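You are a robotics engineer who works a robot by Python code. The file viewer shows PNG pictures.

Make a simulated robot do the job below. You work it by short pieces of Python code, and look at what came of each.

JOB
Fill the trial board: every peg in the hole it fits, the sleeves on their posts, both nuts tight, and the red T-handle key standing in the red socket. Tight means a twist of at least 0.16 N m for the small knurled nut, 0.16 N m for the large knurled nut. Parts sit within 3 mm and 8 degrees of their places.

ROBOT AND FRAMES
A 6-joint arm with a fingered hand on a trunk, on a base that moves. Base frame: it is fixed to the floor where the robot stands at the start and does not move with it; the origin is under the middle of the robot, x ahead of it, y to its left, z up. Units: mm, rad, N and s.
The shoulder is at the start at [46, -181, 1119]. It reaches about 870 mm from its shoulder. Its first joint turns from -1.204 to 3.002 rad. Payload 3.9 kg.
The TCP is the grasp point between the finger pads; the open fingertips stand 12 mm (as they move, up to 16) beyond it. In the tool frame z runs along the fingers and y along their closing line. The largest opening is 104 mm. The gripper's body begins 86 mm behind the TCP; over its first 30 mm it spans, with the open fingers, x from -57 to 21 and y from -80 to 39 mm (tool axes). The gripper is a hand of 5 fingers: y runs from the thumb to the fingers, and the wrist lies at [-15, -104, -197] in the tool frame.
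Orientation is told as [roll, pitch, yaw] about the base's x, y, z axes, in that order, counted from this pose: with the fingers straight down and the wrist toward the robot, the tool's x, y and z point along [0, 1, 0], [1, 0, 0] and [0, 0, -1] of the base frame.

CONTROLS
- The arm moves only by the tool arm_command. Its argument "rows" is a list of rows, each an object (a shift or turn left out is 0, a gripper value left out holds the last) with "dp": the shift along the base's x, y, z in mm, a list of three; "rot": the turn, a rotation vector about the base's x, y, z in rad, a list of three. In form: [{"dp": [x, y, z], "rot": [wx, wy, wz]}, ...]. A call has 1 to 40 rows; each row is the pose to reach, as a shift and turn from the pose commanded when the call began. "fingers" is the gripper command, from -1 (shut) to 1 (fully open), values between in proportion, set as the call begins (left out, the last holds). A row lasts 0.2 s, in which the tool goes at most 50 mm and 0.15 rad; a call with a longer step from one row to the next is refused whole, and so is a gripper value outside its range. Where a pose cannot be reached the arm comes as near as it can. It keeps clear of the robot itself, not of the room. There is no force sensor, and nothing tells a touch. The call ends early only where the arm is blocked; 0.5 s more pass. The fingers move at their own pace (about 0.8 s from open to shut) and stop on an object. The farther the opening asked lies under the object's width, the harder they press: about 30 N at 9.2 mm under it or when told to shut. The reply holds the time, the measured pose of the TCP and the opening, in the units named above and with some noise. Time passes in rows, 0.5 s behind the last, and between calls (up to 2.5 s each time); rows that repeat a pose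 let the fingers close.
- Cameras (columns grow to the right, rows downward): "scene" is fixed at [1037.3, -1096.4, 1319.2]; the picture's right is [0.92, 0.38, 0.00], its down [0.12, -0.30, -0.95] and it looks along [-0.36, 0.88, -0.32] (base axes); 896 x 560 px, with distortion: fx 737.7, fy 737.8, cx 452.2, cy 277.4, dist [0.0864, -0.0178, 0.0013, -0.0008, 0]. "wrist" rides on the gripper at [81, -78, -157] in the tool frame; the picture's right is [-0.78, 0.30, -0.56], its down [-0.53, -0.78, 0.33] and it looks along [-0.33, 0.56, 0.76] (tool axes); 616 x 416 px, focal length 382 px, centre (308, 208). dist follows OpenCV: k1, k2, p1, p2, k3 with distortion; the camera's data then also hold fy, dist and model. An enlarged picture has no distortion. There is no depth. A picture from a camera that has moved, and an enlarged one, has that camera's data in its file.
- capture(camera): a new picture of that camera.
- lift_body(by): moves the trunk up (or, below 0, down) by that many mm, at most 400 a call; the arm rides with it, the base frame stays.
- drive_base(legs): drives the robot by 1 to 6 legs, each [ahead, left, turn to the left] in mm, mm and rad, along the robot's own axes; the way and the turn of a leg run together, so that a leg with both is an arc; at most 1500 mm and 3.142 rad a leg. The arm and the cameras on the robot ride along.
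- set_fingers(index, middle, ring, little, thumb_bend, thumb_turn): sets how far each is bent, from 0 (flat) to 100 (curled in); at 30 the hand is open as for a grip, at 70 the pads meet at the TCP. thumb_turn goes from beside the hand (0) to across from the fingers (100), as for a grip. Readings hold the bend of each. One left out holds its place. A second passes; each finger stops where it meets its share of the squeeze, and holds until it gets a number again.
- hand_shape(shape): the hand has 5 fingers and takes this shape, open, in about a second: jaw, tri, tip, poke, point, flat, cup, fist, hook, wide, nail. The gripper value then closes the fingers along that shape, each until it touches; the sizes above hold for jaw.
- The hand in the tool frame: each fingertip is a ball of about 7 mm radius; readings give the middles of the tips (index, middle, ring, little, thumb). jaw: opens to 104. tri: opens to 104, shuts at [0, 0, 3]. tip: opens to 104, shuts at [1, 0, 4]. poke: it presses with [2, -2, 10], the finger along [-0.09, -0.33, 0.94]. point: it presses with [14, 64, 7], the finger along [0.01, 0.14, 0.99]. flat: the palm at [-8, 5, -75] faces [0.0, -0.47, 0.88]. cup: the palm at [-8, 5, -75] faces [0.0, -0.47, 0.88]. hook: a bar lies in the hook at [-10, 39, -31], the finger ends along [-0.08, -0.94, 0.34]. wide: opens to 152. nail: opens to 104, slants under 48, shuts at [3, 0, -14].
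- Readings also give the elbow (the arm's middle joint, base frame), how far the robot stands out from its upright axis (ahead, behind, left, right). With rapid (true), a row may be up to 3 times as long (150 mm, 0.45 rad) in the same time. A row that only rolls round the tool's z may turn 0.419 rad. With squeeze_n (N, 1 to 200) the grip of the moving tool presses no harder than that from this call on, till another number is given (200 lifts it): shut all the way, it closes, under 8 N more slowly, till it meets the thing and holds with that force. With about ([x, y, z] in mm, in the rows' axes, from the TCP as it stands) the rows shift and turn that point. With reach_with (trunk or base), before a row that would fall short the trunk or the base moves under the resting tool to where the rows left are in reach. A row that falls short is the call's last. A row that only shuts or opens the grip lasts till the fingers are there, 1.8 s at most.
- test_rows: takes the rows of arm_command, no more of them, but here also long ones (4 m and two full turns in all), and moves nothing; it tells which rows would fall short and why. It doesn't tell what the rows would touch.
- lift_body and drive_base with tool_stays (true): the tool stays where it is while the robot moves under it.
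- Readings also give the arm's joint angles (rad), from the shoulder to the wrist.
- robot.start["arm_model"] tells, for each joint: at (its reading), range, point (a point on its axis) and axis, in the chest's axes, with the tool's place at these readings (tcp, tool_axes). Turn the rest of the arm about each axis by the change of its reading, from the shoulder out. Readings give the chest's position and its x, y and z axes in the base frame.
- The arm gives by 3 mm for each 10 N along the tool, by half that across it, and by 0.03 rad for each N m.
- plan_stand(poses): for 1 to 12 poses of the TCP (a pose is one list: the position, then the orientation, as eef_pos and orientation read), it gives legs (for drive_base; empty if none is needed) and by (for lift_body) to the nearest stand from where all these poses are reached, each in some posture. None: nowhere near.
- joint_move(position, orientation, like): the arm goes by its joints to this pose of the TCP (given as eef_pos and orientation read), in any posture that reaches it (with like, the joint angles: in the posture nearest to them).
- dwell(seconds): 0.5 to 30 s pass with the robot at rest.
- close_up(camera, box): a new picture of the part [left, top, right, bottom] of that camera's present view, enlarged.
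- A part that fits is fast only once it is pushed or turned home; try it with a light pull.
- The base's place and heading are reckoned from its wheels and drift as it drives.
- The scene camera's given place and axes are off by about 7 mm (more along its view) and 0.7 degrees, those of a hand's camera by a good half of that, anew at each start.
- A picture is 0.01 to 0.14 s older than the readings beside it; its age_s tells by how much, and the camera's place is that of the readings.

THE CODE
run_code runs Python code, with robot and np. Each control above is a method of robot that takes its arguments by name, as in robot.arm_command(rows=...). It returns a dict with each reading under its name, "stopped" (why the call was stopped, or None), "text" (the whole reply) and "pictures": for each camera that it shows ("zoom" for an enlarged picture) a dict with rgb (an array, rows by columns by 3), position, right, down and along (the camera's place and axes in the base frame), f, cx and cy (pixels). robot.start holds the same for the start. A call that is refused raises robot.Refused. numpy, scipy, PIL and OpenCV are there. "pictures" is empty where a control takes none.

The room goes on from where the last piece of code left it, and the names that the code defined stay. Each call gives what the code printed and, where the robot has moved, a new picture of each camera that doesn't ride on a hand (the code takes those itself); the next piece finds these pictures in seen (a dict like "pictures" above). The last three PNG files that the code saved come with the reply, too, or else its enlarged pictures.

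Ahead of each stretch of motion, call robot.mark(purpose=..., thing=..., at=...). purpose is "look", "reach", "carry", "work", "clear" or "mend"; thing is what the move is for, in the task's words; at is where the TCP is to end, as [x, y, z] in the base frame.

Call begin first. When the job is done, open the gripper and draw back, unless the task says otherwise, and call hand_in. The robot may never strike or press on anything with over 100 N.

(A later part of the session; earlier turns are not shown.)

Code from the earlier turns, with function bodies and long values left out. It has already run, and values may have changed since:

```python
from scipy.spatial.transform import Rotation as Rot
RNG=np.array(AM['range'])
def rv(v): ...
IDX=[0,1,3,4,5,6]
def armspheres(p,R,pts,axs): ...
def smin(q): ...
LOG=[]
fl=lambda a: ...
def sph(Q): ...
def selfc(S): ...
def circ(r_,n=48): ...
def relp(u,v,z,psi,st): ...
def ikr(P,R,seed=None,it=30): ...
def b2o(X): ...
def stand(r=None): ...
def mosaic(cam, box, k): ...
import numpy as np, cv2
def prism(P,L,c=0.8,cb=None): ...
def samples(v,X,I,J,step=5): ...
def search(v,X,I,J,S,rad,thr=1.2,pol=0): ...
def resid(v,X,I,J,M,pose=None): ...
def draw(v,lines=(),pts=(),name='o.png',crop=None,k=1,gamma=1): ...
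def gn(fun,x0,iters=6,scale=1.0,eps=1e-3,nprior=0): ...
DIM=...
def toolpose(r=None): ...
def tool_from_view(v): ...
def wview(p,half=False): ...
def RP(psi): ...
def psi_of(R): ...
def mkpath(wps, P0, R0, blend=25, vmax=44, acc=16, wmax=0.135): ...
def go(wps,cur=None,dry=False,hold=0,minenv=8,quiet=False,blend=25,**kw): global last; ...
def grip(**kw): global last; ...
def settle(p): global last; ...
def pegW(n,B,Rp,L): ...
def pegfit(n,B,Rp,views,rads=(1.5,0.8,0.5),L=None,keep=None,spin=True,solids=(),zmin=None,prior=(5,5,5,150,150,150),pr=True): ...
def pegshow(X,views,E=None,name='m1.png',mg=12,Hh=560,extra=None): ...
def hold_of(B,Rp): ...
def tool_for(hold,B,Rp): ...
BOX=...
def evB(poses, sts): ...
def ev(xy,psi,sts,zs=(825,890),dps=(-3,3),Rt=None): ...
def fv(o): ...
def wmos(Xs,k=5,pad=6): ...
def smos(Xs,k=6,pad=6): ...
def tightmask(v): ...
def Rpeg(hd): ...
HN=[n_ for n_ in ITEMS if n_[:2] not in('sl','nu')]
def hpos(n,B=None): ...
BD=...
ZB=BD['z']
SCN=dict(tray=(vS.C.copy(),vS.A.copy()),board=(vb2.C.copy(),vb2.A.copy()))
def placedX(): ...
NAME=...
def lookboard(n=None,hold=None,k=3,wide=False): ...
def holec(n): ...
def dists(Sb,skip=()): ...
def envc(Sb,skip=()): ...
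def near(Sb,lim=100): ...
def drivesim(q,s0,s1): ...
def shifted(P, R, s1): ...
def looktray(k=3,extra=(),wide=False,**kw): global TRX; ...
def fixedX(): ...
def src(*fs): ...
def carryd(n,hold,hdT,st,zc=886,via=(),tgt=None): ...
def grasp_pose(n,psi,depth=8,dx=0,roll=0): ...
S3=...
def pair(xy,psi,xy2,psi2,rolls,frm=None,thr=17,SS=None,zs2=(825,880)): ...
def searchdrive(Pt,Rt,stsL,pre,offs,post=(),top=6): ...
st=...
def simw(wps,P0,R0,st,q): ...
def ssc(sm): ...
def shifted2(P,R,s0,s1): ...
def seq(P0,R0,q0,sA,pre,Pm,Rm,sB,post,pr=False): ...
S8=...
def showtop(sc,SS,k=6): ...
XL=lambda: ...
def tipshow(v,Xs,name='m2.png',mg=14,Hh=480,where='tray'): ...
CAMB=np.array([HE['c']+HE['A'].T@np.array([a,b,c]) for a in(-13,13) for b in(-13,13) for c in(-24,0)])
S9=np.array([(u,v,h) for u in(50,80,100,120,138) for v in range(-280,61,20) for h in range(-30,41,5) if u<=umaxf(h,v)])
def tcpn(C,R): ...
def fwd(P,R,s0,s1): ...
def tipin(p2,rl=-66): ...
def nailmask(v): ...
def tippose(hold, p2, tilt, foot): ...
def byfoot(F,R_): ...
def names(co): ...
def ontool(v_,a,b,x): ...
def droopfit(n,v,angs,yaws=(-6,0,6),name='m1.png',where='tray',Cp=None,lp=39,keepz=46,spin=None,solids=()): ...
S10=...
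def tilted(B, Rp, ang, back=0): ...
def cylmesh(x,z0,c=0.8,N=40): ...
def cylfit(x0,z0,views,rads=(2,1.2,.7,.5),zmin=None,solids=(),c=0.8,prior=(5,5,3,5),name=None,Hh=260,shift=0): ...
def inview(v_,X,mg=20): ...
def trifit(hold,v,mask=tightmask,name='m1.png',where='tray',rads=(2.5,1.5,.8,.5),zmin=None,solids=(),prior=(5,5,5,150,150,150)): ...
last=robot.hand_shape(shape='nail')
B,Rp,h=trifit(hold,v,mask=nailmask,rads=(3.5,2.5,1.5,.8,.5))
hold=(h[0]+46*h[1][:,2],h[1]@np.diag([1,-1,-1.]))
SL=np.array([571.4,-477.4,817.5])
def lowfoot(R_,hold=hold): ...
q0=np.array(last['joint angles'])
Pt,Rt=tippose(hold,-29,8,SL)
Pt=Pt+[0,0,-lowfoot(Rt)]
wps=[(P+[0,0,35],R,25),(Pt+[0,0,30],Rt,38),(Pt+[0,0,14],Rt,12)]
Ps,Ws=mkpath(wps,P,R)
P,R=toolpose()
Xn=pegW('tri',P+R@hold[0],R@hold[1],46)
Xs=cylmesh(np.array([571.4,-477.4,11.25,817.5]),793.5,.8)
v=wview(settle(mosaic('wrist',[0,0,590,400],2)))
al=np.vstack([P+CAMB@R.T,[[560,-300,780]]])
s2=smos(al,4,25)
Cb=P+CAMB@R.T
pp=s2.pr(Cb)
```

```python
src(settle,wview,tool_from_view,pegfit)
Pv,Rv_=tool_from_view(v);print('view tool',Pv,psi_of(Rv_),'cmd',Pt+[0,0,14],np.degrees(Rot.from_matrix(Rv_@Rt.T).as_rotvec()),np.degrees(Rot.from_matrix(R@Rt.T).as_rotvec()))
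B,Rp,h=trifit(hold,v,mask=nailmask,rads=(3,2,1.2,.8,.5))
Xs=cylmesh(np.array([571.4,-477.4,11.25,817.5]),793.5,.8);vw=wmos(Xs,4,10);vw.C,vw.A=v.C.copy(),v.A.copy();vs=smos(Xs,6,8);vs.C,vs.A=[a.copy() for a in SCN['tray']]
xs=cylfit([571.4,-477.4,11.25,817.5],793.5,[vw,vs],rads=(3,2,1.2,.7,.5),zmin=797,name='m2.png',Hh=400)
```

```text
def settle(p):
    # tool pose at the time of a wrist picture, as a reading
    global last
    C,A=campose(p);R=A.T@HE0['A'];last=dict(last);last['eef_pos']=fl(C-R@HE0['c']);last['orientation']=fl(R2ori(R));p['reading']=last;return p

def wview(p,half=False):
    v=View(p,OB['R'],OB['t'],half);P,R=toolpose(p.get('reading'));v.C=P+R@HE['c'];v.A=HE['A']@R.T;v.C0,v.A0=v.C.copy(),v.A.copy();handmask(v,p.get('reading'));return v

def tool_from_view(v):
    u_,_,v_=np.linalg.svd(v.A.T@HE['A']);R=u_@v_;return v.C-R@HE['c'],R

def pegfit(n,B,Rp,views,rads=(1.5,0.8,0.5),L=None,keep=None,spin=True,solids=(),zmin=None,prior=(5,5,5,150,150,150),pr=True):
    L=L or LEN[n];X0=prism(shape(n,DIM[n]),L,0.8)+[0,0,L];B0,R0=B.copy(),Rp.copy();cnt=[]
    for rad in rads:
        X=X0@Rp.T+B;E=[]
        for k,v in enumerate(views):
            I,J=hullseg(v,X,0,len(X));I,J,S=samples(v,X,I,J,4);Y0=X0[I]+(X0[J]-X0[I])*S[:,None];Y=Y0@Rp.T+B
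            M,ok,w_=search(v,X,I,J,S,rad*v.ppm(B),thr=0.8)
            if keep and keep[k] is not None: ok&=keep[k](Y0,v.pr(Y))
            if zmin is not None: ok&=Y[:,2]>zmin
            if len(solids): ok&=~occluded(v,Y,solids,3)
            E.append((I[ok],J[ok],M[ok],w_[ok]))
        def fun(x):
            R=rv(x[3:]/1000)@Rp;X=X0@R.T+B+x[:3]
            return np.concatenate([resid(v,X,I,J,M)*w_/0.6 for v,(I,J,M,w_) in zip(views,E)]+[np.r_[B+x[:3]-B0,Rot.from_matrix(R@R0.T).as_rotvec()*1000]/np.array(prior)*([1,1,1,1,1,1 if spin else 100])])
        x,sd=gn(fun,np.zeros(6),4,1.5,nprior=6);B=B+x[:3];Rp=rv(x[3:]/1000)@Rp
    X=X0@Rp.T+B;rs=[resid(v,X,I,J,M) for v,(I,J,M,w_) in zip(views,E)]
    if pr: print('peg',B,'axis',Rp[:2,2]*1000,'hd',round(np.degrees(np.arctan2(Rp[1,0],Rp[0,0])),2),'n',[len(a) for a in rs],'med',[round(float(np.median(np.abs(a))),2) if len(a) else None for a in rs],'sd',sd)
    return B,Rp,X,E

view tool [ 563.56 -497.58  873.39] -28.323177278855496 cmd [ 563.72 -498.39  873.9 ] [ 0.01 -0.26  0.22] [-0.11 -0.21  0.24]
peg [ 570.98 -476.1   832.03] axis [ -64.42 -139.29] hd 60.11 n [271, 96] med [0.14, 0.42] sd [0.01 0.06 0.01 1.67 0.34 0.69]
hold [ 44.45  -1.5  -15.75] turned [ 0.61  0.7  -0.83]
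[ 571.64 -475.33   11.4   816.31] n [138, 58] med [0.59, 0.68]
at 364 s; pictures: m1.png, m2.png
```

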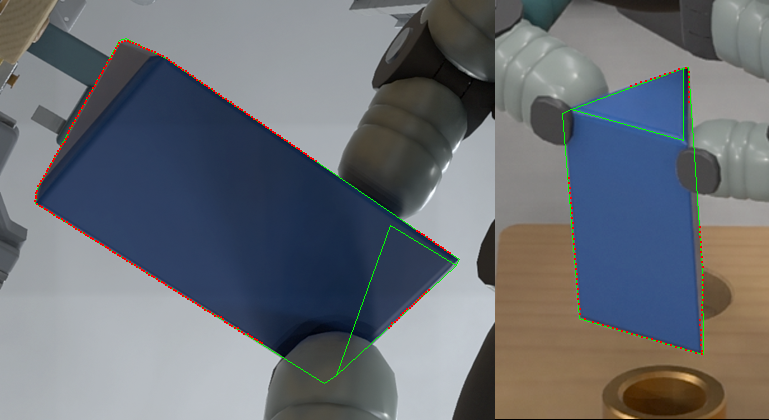

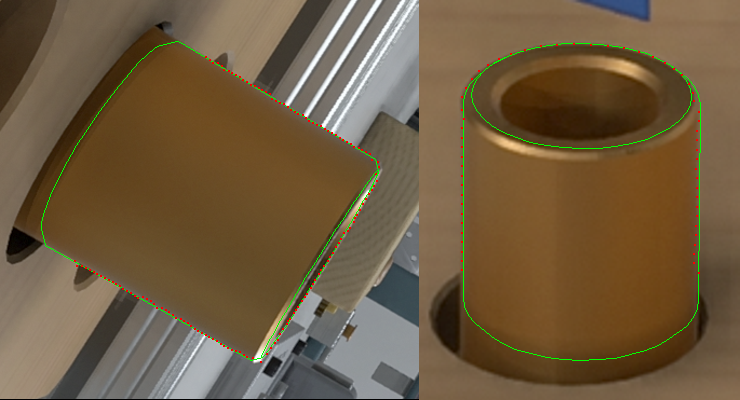

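```python
hold=h;P,R=toolpose()
go([(P+[0.7,0.0,-15.0],R,6)],quiet=True);print(last['fingertips'][0],last['fingertips'][4])
v=wview(settle(mosaic('wrist',[0,0,590,400],2)));P,R=toolpose();print(P)
B,Rp,h=trifit(hold,v,mask=nailmask,rads=(2,1.2,.8,.5));print(B,pegW('tri',B,Rp,46)[:,2].min())
vw,vs=tipshow(v,[pegW('tri',B,Rp,46),Xs],name='m2.png',mg=20)
```

```text
t 365.6 tool [ 565.71 -496.22  858.84] psi -28.25 err [1.45 1.36 0.45] open 16.7
[4.2, 11.6, -13.0] [1.2, -21.1, -14.3]
[ 563.76 -498.12  858.78]
peg [ 571.24 -476.    817.5 ] axis [ -64.62 -151.91] hd 60.35 n [262, 95] med [0.26, 1.39] sd [0.01 0.07 0.01 1.87 0.35 0.74]
hold [ 44.5   -1.79 -16.3 ] turned [-0.23  0.57 -0.4 ]
[ 571.24 -476.    817.5 ] 816.1841854081722
tips [array([ 580.3, -491.7,  856.1]), array([ 552. , -475.6,  860.9])]
at 366 s; pictures: scene, m1.png, m2.png
```

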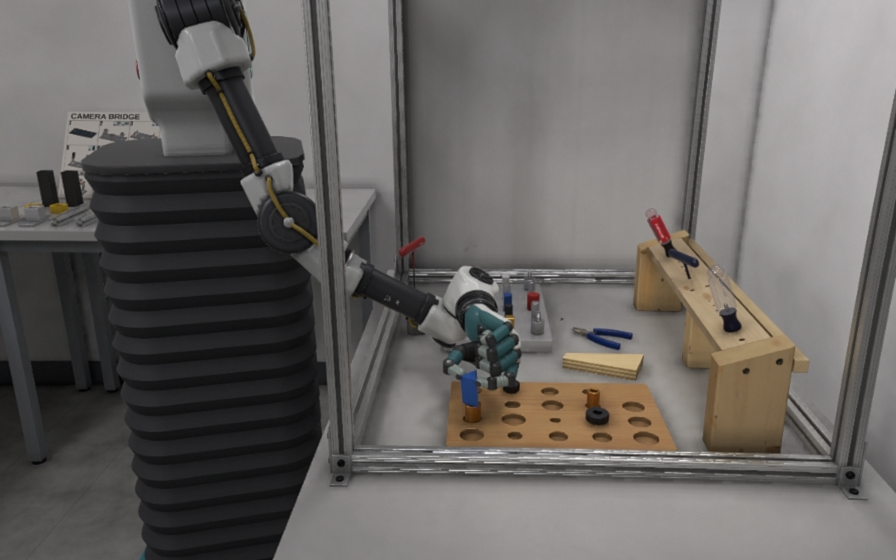

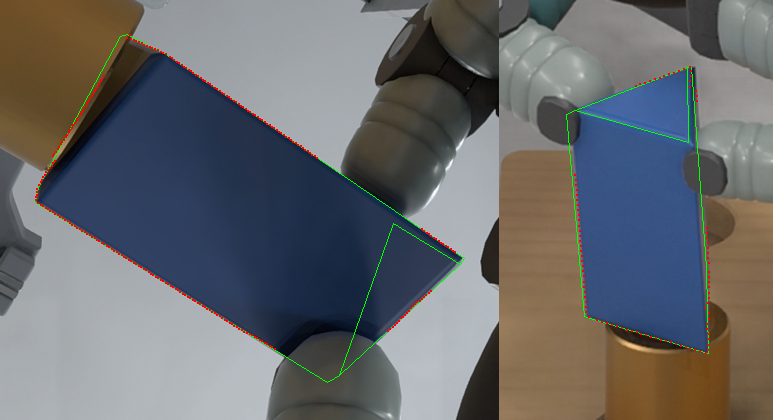

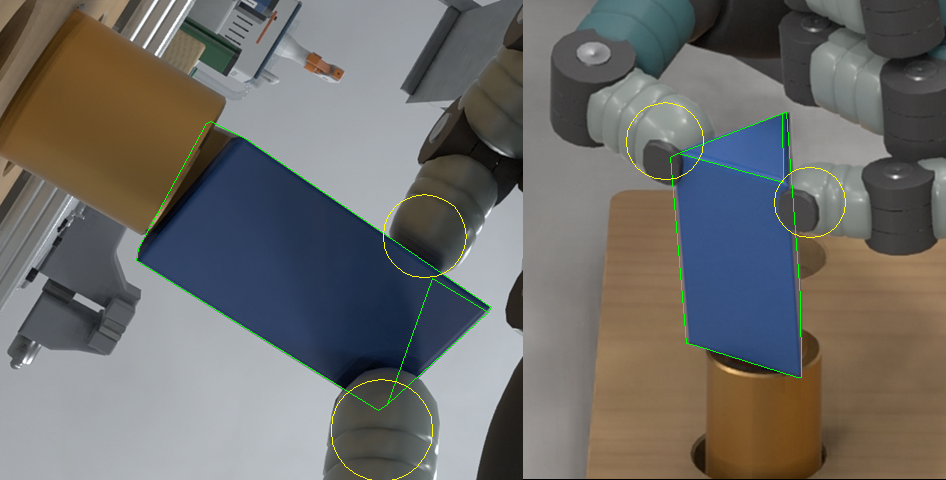

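```python
P,R=toolpose();robot.mark(purpose='mend',thing=NAME['tri'],at=fl(b2o(P)))
grip(fingers=fv(38))
v=wview(settle(mosaic('wrist',[0,0,590,400],2)));P,R=toolpose()
Xn=pegW('tri',np.array([571.6,-476,816.5]),Rpeg(60.3),46)
vw,vs=tipshow(v,[Xn,Xs],name='m2.png',mg=20)
```

```text
t 366.9 open 39.2 [65.0, 93.0, 96.0, 97.0, 43.0, 100.0] [[0.8, 25.2, -13.7], [-9.1, -3.7, -47.8], [2.5, -27.3, -14.6]] None
tips [array([ 592.3, -498. ,  858.7]), array([ 546.6, -472.1,  859.8])]
at 367 s; pictures: scene, m2.png
```

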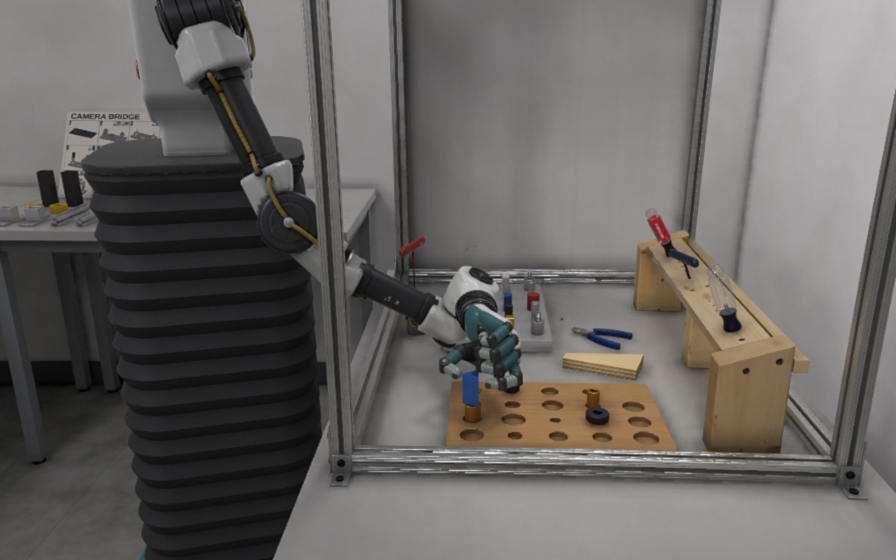

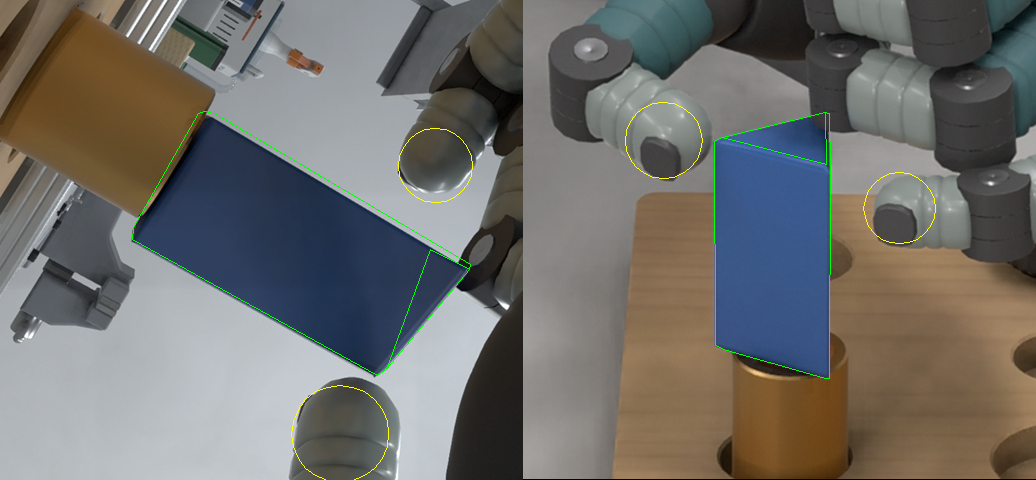

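```python
vw=wmos(Xn,5,10);vw.C,vw.A=v.C.copy(),v.A.copy();nailmask(vw);vs=smos(Xn,6,8);vs.C,vs.A=[a.copy() for a in SCN['tray']]
Bt,Rpt,X,E=pegfit('tri',np.array([571.6,-476,816.5]),Rpeg(60.3),[vw,vs],rads=(2,1.2,.8,.5),prior=(3,3,2,5,5,150))
print({m:(HN[m] if m in HN else None,np.round(hpos(m))) for m in HN},DIM['tri'],BD)
st=stand();print(st)
for psi in (-60,60,180):
    print('pick',psi,ev([571.6,-476],psi,[st],zs=(855,900)))
for nm,SS in (('S3',S3),('S9',S9)):
  for psi in (-120,0,120):
    sc=ev(hpos('tri'),psi,SS,zs=(826,880));print(nm,'place',psi,showtop(sc,SS))
  for psi in (60,):
    sc=ev([571.6,-476],psi,SS,zs=(855,900));print(nm,'pick',psi,showtop(sc,SS))
```

```text
peg [ 571.4  -475.61  816.53] axis [ -2.42 -27.84] hd 60.55 n [354, 142] med [0.34, 0.61] sd [0.01 0.07 0.01 1.72 0.28 0.81]
Traceback (most recent call last):
  File "code239", line 3, in <module>
    print({m:(HN[m] if m in HN else None,np.round(hpos(m))) for m in HN},DIM['tri'],BD)
              ~~^^^
TypeError: list indices must be integers or slices, not str
at 367 s; pictures: 2333_zoom.png, 2334_zoom.png, 2335_zoom.png
```

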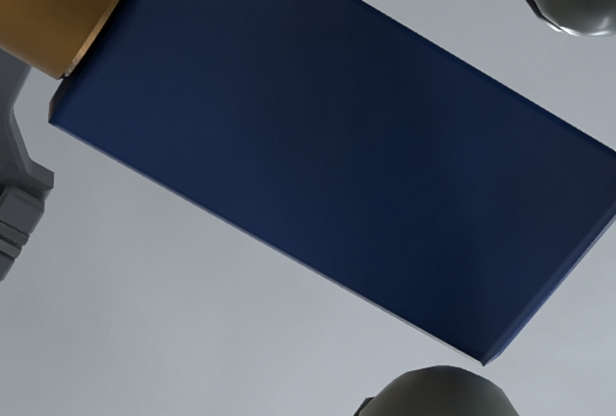

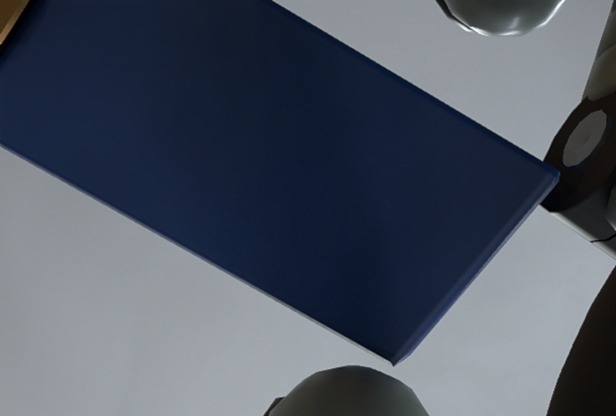

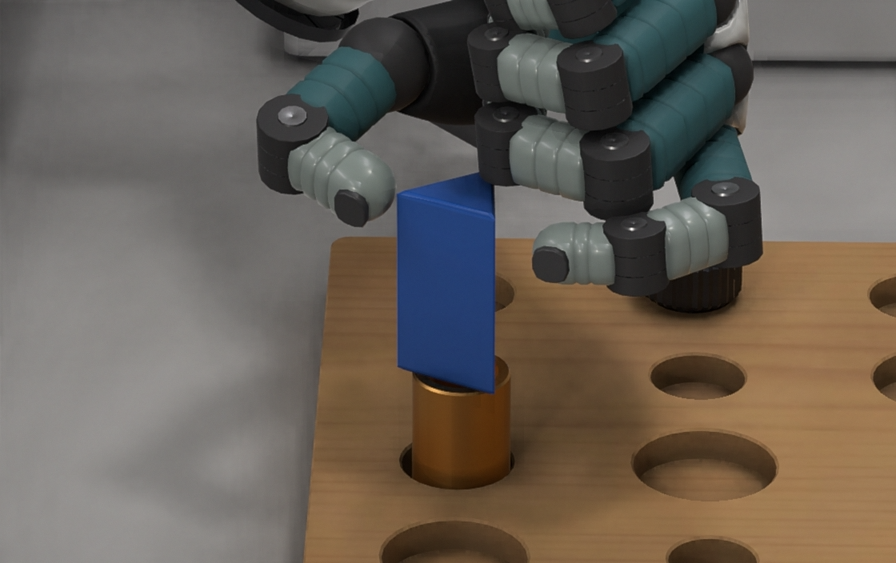

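```python
print({m:np.round(hpos(m)).tolist() for m in HN},DIM['tri'],BD)
st=stand();print(st,len(S3),len(S8),len(S9),len(S10))
for psi in (-60,60,180):
    print('pick',psi,ev([571.6,-476],psi,[st],zs=(855,900)))
for nm,SS in (('S3',S3),('S9',S9)):
  for psi in (-120,0,120):
    sc=ev(hpos('tri'),psi,SS,zs=(826,880));print(nm,'place',psi,showtop(sc,SS))
  for psi in (60,):
    sc=ev([571.6,-476],psi,SS,zs=(855,900));print(nm,'pick',psi,showtop(sc,SS))
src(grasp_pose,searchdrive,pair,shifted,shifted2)
```

```text
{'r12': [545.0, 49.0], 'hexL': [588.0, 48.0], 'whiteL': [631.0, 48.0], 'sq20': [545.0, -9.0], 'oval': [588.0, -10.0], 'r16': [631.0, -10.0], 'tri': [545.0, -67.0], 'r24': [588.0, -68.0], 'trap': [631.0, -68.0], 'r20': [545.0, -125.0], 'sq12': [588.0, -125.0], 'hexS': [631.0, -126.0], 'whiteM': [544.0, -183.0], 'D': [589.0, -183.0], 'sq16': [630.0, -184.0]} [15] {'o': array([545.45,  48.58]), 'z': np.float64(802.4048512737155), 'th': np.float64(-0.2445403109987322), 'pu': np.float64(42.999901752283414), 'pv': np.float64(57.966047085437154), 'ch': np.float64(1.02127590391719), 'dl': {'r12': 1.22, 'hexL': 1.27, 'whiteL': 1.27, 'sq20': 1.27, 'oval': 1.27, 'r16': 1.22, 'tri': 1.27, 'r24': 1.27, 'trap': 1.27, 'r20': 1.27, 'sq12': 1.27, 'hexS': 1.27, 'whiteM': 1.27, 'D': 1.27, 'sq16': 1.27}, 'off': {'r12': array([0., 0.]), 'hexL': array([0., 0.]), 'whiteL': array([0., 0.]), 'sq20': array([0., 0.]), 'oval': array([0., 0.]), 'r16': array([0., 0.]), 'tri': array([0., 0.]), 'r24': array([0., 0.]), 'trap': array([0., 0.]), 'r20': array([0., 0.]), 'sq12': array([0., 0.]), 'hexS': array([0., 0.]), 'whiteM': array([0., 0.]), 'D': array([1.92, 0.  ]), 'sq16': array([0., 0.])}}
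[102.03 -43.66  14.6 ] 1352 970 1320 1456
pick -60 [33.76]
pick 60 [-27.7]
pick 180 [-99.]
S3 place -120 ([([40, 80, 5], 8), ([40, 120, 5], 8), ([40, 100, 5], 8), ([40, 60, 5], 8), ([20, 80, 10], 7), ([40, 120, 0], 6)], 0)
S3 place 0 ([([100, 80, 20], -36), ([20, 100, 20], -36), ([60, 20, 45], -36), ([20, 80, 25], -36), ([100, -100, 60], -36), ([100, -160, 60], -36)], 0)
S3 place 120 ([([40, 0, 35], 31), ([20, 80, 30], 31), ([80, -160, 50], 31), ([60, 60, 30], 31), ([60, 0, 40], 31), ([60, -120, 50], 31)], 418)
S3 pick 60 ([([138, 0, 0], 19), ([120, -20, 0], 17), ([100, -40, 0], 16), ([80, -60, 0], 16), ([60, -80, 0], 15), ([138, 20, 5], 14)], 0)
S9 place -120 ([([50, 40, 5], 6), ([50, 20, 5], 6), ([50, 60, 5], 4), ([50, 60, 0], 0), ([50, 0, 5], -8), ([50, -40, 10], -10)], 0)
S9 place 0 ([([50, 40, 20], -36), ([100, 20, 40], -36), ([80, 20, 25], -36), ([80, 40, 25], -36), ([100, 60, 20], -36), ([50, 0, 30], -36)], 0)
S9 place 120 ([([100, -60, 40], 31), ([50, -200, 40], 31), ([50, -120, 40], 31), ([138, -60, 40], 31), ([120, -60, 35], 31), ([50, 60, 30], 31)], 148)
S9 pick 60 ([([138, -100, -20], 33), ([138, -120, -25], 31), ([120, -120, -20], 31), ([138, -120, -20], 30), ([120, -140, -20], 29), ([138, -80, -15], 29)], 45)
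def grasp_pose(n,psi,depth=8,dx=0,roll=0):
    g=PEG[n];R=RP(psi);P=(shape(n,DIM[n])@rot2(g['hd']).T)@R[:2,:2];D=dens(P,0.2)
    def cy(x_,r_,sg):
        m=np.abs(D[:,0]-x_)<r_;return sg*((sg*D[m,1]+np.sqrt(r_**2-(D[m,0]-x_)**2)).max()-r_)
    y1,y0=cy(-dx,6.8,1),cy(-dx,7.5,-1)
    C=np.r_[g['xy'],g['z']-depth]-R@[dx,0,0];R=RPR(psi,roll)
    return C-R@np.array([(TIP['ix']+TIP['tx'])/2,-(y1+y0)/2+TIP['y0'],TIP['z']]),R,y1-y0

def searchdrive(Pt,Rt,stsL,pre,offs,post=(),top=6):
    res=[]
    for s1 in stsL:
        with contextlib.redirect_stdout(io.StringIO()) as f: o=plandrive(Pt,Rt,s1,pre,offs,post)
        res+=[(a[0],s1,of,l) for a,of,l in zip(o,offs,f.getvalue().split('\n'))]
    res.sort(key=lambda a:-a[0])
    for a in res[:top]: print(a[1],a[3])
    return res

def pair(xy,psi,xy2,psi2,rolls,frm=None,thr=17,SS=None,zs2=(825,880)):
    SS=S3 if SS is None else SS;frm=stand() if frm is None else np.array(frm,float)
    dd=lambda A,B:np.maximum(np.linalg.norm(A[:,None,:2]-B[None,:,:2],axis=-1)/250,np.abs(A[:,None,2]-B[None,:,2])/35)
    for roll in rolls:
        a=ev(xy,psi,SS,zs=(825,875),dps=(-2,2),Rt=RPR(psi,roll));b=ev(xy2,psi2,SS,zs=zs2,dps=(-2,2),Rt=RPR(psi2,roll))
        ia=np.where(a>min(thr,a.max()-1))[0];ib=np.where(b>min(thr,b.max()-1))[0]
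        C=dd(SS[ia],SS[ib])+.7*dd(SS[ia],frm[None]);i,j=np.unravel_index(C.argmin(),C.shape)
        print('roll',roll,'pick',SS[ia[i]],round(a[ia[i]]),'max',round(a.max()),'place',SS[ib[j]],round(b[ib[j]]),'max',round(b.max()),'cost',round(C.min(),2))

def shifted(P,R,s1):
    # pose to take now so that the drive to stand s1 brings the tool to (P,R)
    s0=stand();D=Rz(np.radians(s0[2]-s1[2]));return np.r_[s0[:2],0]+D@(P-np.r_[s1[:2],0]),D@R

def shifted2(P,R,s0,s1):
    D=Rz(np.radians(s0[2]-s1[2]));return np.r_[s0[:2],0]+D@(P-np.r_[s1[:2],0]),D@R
at 367 s; pictures: none, as the robot has not moved
```

```python
P,R=toolpose();Pg=np.array([571.5,-475.8,892]);Rg=RP(-59.5)
robot.mark(purpose='reach',thing=NAME['tri'],at=fl(b2o(Pg-[0,0,36])))
go([(P+[0,0,12],R,10),(P+[0,0,32],R,20),(Pg,Rg,38)],blend=10)
last=robot.hand_shape(shape='tri');LOG.append(last);print(last['fingertips'],last['opening'])
Xn=pegW('tri',Bt,Rpeg(60.5),46);v=looktray(wide=True,extra=[Xn]);P,R=toolpose()
vw=wmos(Xn,5,10);vw.C,vw.A=v.C.copy(),v.A.copy();tightmask(vw);vs=smos(Xn,6,8);vs.C,vs.A=[a.copy() for a in SCN['tray']]
Bt,Rpt,X,E=pegfit('tri',np.array([571.4,-476.5,817.5]),Rpeg(60.3),[vw,vs],rads=(3,2,1.2,.8,.5),prior=(3,3,2,20,20,150));pegshow(X,[vw,vs],E,'m1.png',mg=20,Hh=480)
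```

```text
16 rows {'err': np.float64(0.0), 'env': 51, 'near': {}, 'bellows': 35, 'smin': 64, 'lim': np.float64(0.41), 'q': array([-0.19,  0.76,  0.  ,  1.76,  0.1 , -1.45,  1.48])} every row is in reach
t 370.8 tool [ 572.99 -474.25  892.34] psi -59.19 err [1.49 1.55 0.34] open 37.2
[[6.5, 56.0, 3.8], [-10.4, 55.0, 4.0], [-24.6, -6.6, -56.0], [-36.1, -8.6, -61.7], [1.0, -58.5, 1.3]] 98.1
tray fit (716, np.float64(0.35), np.float64(0.77)) [410, 405, 405, 405, 402, 401, 399, 390, 377]
tool [ 571.81 -476.16  892.13] shift [-1.07 -0.49  0.79] dyaw(mrad) -1.1 tilt vs reading [0.46 2.83] tilt [-9.93  1.49]
peg [ 571.42 -477.43  817.34] axis [ 2.85 -5.35] hd 60.38 n [242, 146] med [0.26, 0.27] sd [0.01 0.02 0.02 0.59 0.47 0.82]
at 372 s; pictures: scene, m1.png
```

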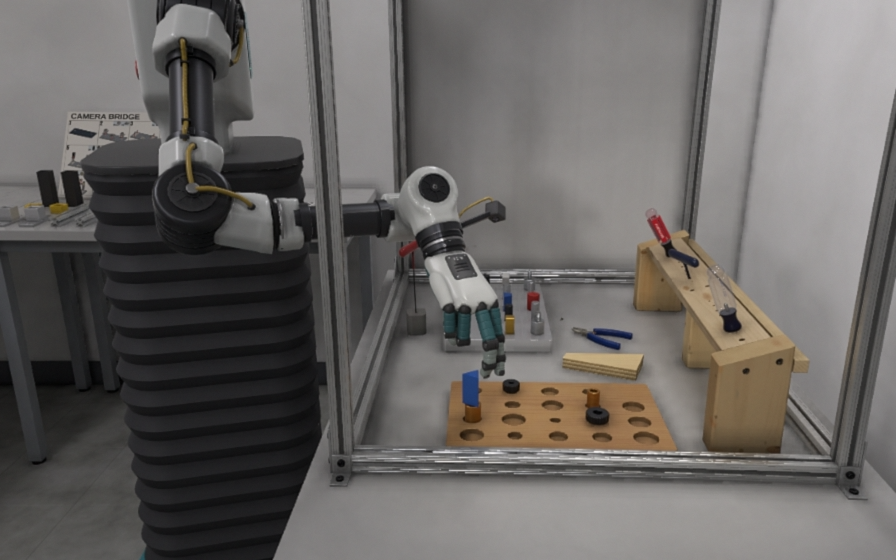

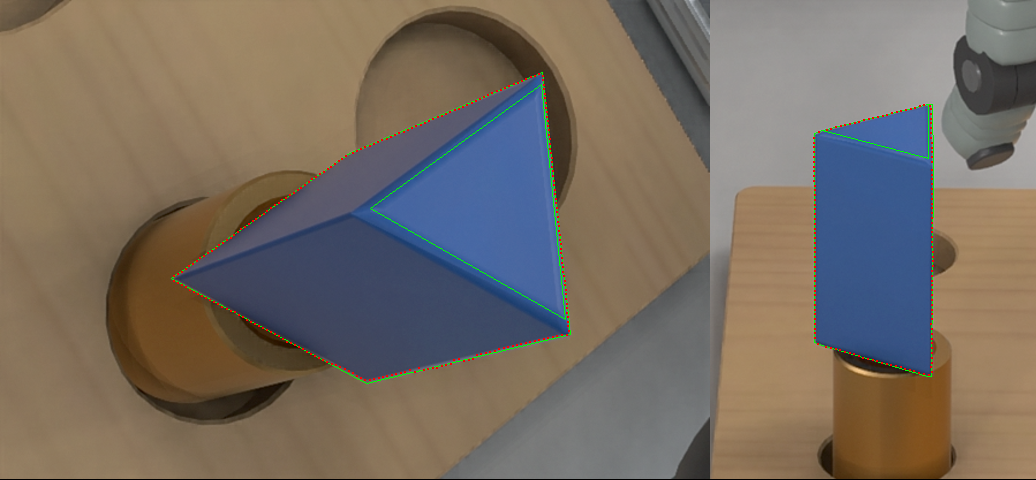

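```python
Rg=RP(-59.6);Pg=np.r_[Bt[:2],857.5]
P,R=toolpose();go([(np.r_[Pg[:2],878],Rg,14),(Pg,Rg,10)],fingers=fv(36),blend=5,quiet=True);print(last['fingertips'],last['bend'])
Xn=pegW('tri',Bt,Rpeg(60.38),46);v=looktray(extra=[Xn]);P,R=toolpose()
vw=wmos(Xn,5,25);vw.C,vw.A=v.C.copy(),v.A.copy();tightmask(vw);vs=smos(Xn,6,25);vs.C,vs.A=[a.copy() for a in SCN['tray']]
B,Rp,X,E=pegfit('tri',Bt,Rpeg(60.38),[vw],rads=(2,1.2,.8,.5),prior=(3,3,.3,5,5,50));print('centroid in tool',R.T@(B+[0,0,37]-P))
ft=np.array(last['fingertips'],float)
def ex3(v_):
    o=[]
    for i in (0,1,4):
        c=P+R@ft[i];cc=v_.pr(c)+circ(7*v_.ppm(c),24);o.append((np.r_[cc,cc[:1]],'yellow'))
    return o
pegshow(X,[vw,vs],None,'m1.png',mg=10,Hh=480,extra=ex3)
```

```text
t 373.0 tool [ 572.67 -477.73  859.23] psi -59.72 err [ 1.25 -0.3   1.73] open 39.0
[[8.8, 26.2, 3.9], [-8.9, 25.8, 4.1], [-24.6, -6.6, -56.0], [-36.1, -8.6, -61.7], [-0.2, -28.5, 3.6]] [55.0, 55.0, 95.0, 97.0, 54.0, 100.0]
tray fit (586, np.float64(0.36), np.float64(0.72)) [321, 317, 312]
tool [ 571.58 -477.81  857.79] shift [ 0.74 -0.17 -0.51] dyaw(mrad) 1.4 tilt vs reading [-0.13  3.15] tilt [-0.29 -5.19]
peg [ 571.13 -478.45  815.31] axis [ -1.14 -16.6 ] hd 60.67 n [265] med [0.29] sd [0.01 0.05 0.1  0.86 0.6  0.89]
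centroid in tool [-0.71  0.29  5.48]
at 373 s; pictures: scene, m1.png
```

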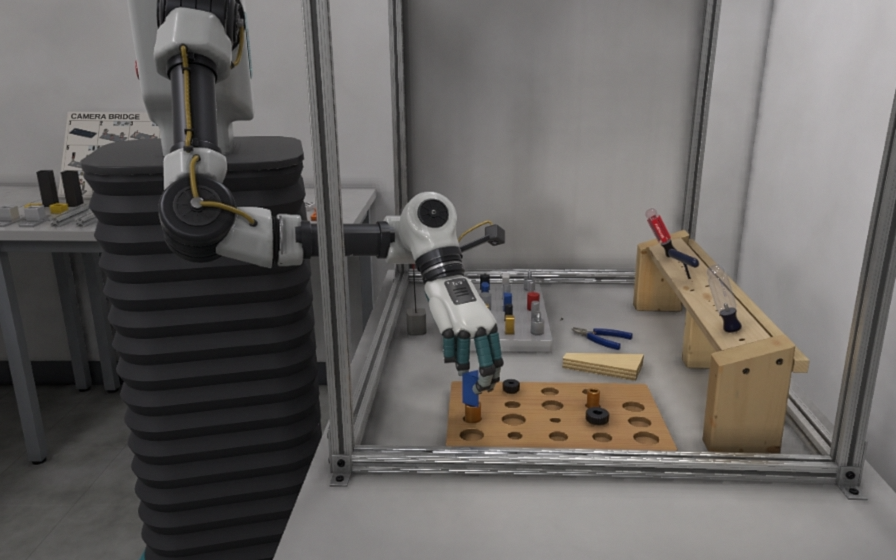

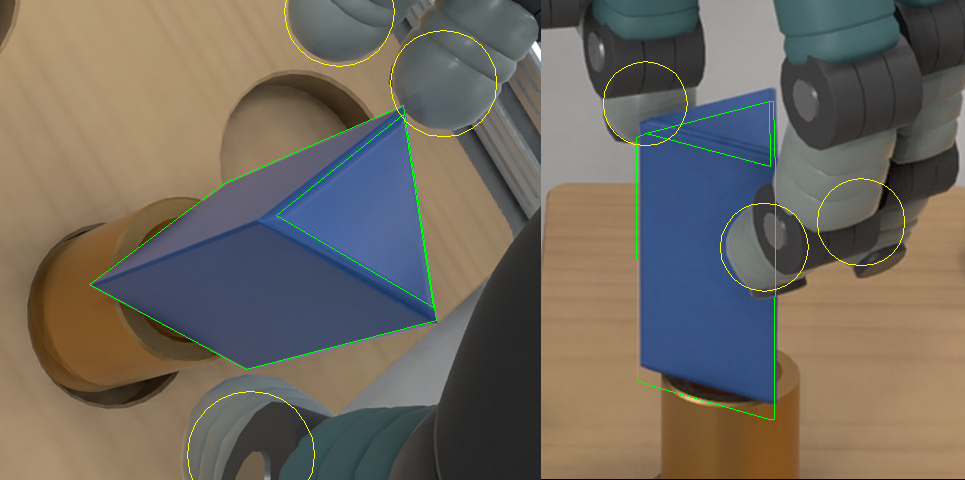

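```python
grip(fingers=-1,squeeze_n=7.5)
v=looktray(extra=[Xn]);P,R=toolpose();hold=hold_of(Bt,Rpeg(60.38))
def fit3(hold,v,name='m1.png',where='tray',zmin=None,solids=(),rads=(2,1.2,.8,.5)):
    P,R=toolpose();X=pegW('tri',P+R@hold[0],R@hold[1],46);vw=wmos(X,5,20);vw.C,vw.A=v.C.copy(),v.A.copy();tightmask(vw);vs=smos(X,6,20);vs.C,vs.A=[a.copy() for a in SCN[where]];ft=np.array(last['fingertips'],float)
    def ks(Y0,m):
        ok=np.ones(len(m),bool)
        for i,r_ in((0,12),(1,12),(4,13)):
            for dz in (0,-10,-20): ok&=np.linalg.norm(m-vs.pr(P+R@(ft[i]+[0,np.sign(ft[i][1])*(-dz*.6),dz])),axis=1)>r_*vs.ppm(P)
        return ok
    def kw_(Y0,m): return np.min([np.linalg.norm(m-vw.pr(P+R@ft[i]),axis=1) for i in (0,1)],0)>9*vw.ppm(P)
    B,Rp,X,E=pegfit('tri',P+R@hold[0],R@hold[1],[vw,vs],rads=rads,keep=[kw_,ks],zmin=zmin,solids=solids);pegshow(X,[vw,vs],E,name,Hh=480,mg=14);h=hold_of(B,Rp)
    print('hold',h[0],'turned',np.degrees(Rot.from_matrix(h[1]@hold[1].T).as_rotvec()));return B,Rp,h
B,Rp,h=fit3(hold,v)
```

```text
t 374.7 open 7.8 [69.0, 68.0, 95.0, 96.0, 63.0, 100.0] [[8.3, 7.0, 4.9], [-7.2, 9.5, 3.7], [0.0, -16.8, 2.5]] None
tray fit (574, np.float64(0.46), np.float64(0.73)) [307, 307, 305]
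tool [ 571.76 -477.56  857.72] shift [0.25 0.27 0.21] dyaw(mrad) -1.2 tilt vs reading [-2.49  3.62] tilt [-0.65 -7.84]
peg [ 570.42 -476.    817.53] axis [-9.53 20.72] hd 63.63 n [97, 80] med [0.12, 0.29] sd [0.01 0.02 0.03 1.68 1.32 1.04]
hold [-0.37 -2.26 40.18] turned [-1.3  -0.14 -3.26]
at 375 s; pictures: scene, m1.png
```

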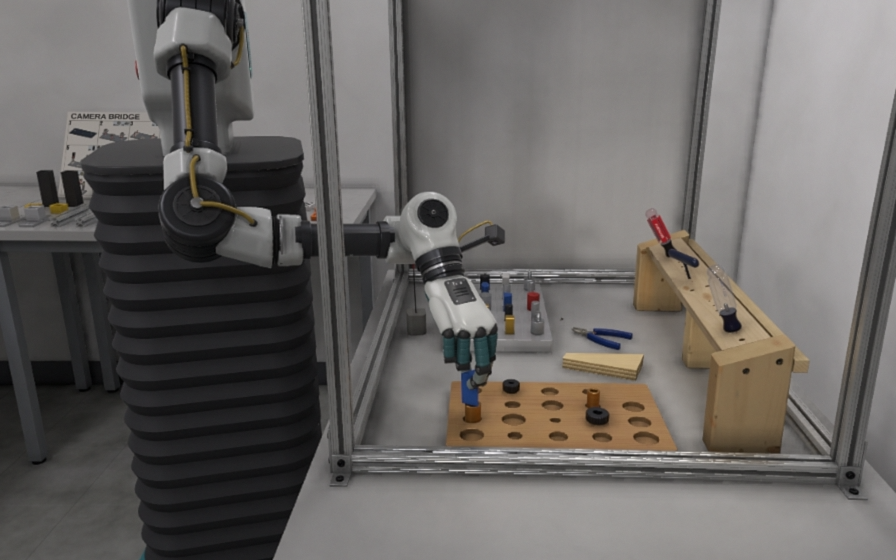

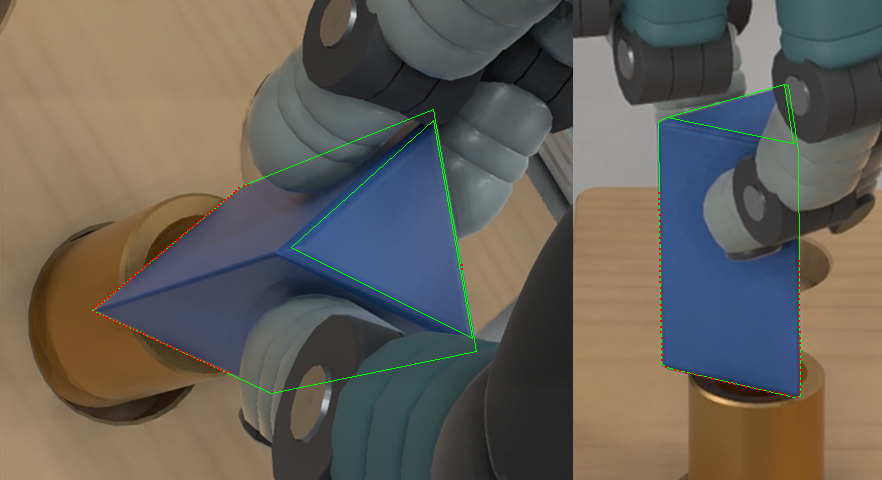

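```python
hold=h;n='tri';P,R=toolpose()
robot.mark(purpose='carry',thing=NAME[n],at=fl(b2o(np.r_[holec(n),826])))
go([(P+[0,0,24],R,12)],quiet=True);print([last['fingertips'][i] for i in (0,1,4)])
P,R=toolpose();Xn=pegW(n,P+R@hold[0],R@hold[1],46);v=looktray(extra=[Xn]);B,Rp,h=fit3(hold,v);hold=h
hdT=240+BD['th'];Tt=tool_for(hold,np.r_[hpos(n),ZB],Rpeg(hdT));print(Tt[0],psi_of(Tt[1]))
P,R=toolpose();q0=np.array(last['joint angles']);s0=stand();res=[]
for zc in (882,):
  for ub in (45,70,100):
    for vb in (-60,-30,0,30):
      for hd in (15,20,25,30,35,40):
        Pm=np.r_[Tt[0][:2],zc];sc,o=seq(P,R,q0,s0,[],Pm,Tt[1],(ub,vb,hd),[(Tt[0]-[0,0,16],Tt[1])]);res.append((round(sc),zc,(ub,vb,hd),o[0] if o else None))
res.sort(key=lambda a:-a[0]);print(res[:24])
```

```text
t 375.8 tool [ 572.04 -476.56  883.73] psi -59.64 err [0.28 0.99 2.01] open 6.7
[[8.8, 7.0, 3.9], [-8.5, 7.6, 3.4], [-0.3, -15.2, 2.6]]
tray fit (630, np.float64(0.34), np.float64(0.76)) [358, 358, 355]
tool [ 571.65 -477.83  882.35] shift [ 0.54 -0.33 -0.37] dyaw(mrad) 0.6 tilt vs reading [-0.51  2.8 ] tilt [ 0.43 -5.91]
peg [ 572.78 -476.97  842.49] axis [-54.14  10.94] hd 61.85 n [104, 79] med [0.4, 0.38] sd [0.01 0.02 0.03 1.5  0.75 1.1 ]
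hold [ 1.42 -0.42 39.86] turned [-0.76  2.52  1.85]
[543.98 -66.01 842.26] 118.19975735559849
[(25, 882, (45, -60, 25), 27), (25, 882, (45, -60, 30), 26), (25, 882, (45, -60, 35), 26), (25, 882, (45, -60, 40), 25), (25, 882, (45, -30, 20), 28), (25, 882, (45, -30, 25), 27), (25, 882, (45, -30, 30), 26), (25, 882, (45, -30, 35), 26), (25, 882, (45, 0, 20), 28), (25, 882, (45, 0, 25), 27), (25, 882, (45, 0, 30), 26), (25, 882, (45, 30, 20), 28), (25, 882, (45, 30, 25), 27), (25, 882, (45, 30, 30), 26), (25, 882, (70, -60, 35), 26), (25, 882, (70, -60, 40), 25), (25, 882, (70, -30, 30), 26), (25, 882, (70, -30, 35), 26), (25, 882, (70, 0, 30), 26), (25, 882, (70, 30, 25), 27), (25, 882, (100, -60, 35), 26), (24, 882, (70, 0, 25), 27), (24, 882, (70, 30, 20), 28), (24, 882, (100, 0, 30), 26)]
at 376 s; pictures: scene, m1.png
```

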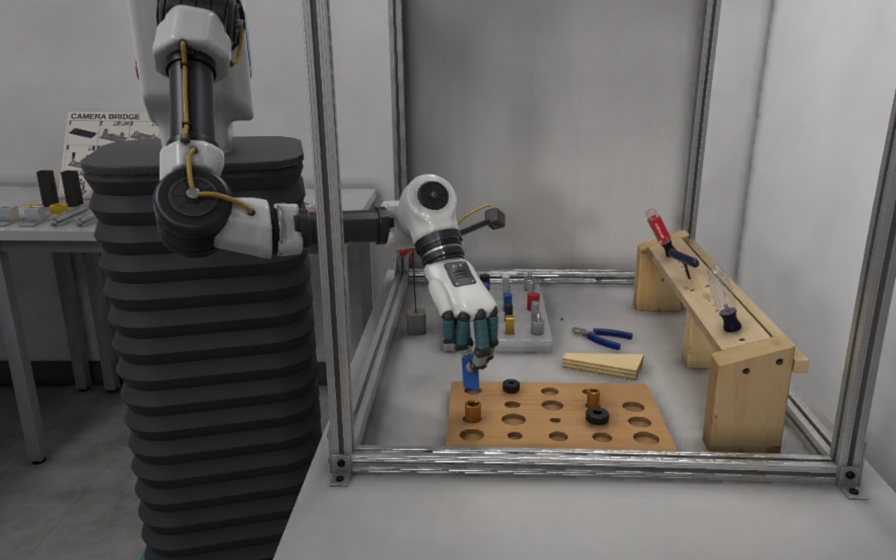

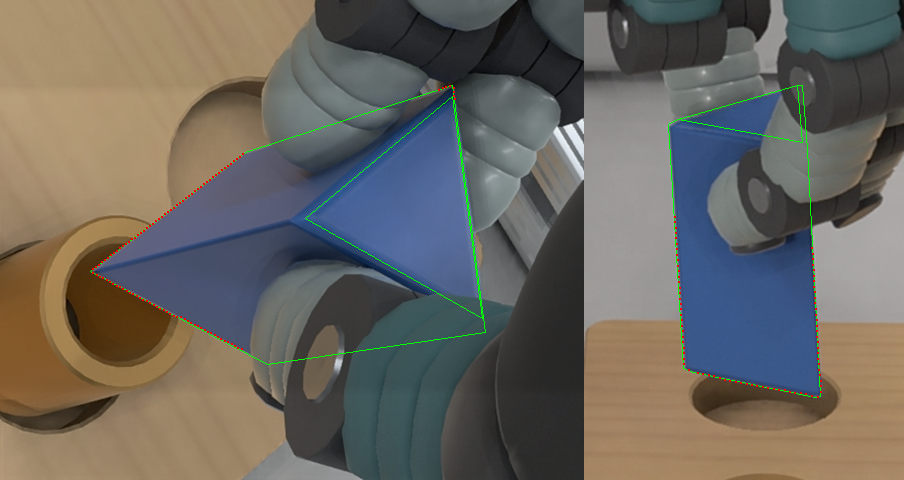

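```python
sc,o=seq(P,R,q0,s0,[],np.r_[Tt[0][:2],884],Tt[1],(100,-60,35),[(Tt[0]-[0,0,16],Tt[1])],pr=True);print(sc)
assert sc>20
carryd(n,hold,hdT,(100,-60,35),zc=884);print([last['fingertips'][i] for i in (0,1,4)],last['opening'])
v=lookboard(n,hold,wide=True);B,Rp,h=fit3(hold,v,where='board',solids=placedX()+fixedX());print('off hole',B[:2]-hpos(n),B[2]-ZB)
```

```text
arm {'err': np.float64(0.0), 'env': 38, 'near': {'keyh': (38, 11)}, 'bellows': 85, 'smin': 50, 'lim': np.float64(0.37), 'q': array([ 0.02,  0.53,  0.  ,  1.93,  1.13, -1.64, -1.16]), 'n': 23} 
 drive (28, {'keyh': (28, 11)}, 211, 26, array([[ 517., -205.,  884.],
       [ 544.,  -66.,  884.]])) 
 post {'err': np.float64(0.0), 'env': 25, 'near': {'keyh': (25, 8), 'keys': (37, 8)}, 'bellows': 65, 'smin': 78, 'lim': np.float64(0.38), 'q': array([ 0.01,  0.43,  0.  ,  1.77,  1.03, -1.58, -1.32]), 'n': 4}
25
23 rows {'err': np.float64(0.0), 'env': 36, 'near': {'keyh': (36, 11)}, 'bellows': 85, 'smin': 51, 'lim': np.float64(0.37), 'q': array([ 0.01,  0.52,  0.  ,  1.93,  1.13, -1.64, -1.17])} every row is in reach
drive (28, {'keyh': (28, 11)}, 211, 25, array([[ 515., -205.,  884.],
       [ 544.,  -66.,  884.]]))
t 380.7 tool [ 516.94 -202.07  882.96] psi 97.55 err [ 1.83  2.47 -1.04] open 5.9
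stand [ 96.72 -57.89  34.75] t 382.4
[[8.8, 7.0, 3.9], [-8.3, 8.4, 3.9], [-0.3, -15.2, 2.6]] 6.0
board fit n 324 med 0.29 in 0.8 score 159
scores [161, 161, 160, 159, 159, 159, 159, 159, 159, 159, 159, 159, 159, 159, 159, 157]
tool [540.69 -66.12 883.94] shift [-0.63 -0.48  0.34] dyaw(mrad) 3.9 tilt vs reading [-2.79 -0.84] tilt [50.25 -6.58]
peg [541.93 -68.08 843.94] axis [-37.97  45.52] hd -117.56 n [101, 53] med [0.09, 0.32] sd [0.02 0.03 0.07 3.48 2.89 1.02]
hold [ 1.51 -1.24 40.02] turned [ 3.45 -0.64 -2.59]
off hole [-3.02 -0.73] 41.532736009477276
at 382 s; pictures: scene, m1.png
```

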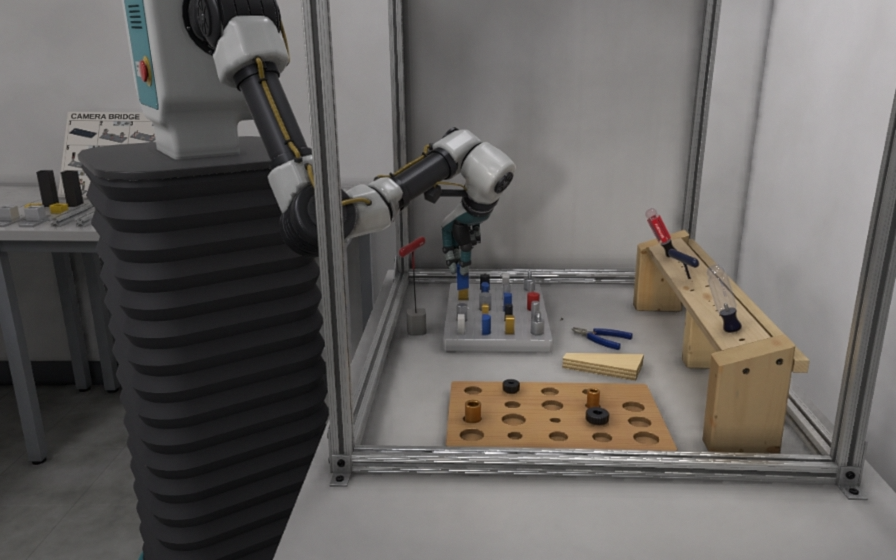

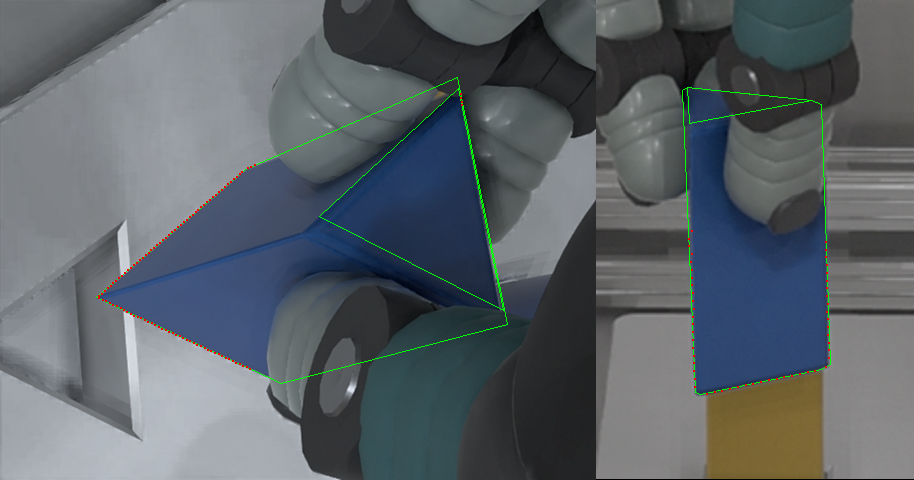

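```python
P,R=toolpose();X=pegW(n,B,Rp,46);vw=wmos(X,6,10);vw.C,vw.A=v.C.copy(),v.A.copy();tightmask(vw)
pp=vw.pr(X);lo=np.maximum(pp.min(0)-40,0);hi=np.minimum(pp.max(0)+40,[vw.w,vw.h]);print(lo,hi,vw.w,vw.h,pp.round(),X.round(1))
draw(vw,[],[],name='m1.png',crop=(*lo,*hi),k=1200/(hi[0]-lo[0]),gamma=.6);print(1200/(hi[0]-lo[0]))
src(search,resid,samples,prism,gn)
```

```text
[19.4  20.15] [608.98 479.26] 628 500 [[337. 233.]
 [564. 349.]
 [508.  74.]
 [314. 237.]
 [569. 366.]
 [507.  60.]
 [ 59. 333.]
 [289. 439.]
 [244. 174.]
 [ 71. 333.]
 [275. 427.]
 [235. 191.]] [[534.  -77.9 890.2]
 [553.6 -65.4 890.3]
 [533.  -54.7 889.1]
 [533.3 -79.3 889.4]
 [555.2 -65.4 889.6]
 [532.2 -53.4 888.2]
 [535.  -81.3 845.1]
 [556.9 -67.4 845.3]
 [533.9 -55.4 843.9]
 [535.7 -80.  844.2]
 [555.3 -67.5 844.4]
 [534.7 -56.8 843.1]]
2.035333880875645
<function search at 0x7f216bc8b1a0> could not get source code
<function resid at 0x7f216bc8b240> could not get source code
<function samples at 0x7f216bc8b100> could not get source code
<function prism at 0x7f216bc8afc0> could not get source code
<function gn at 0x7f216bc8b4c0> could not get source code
at 382 s; pictures: m1.png
```

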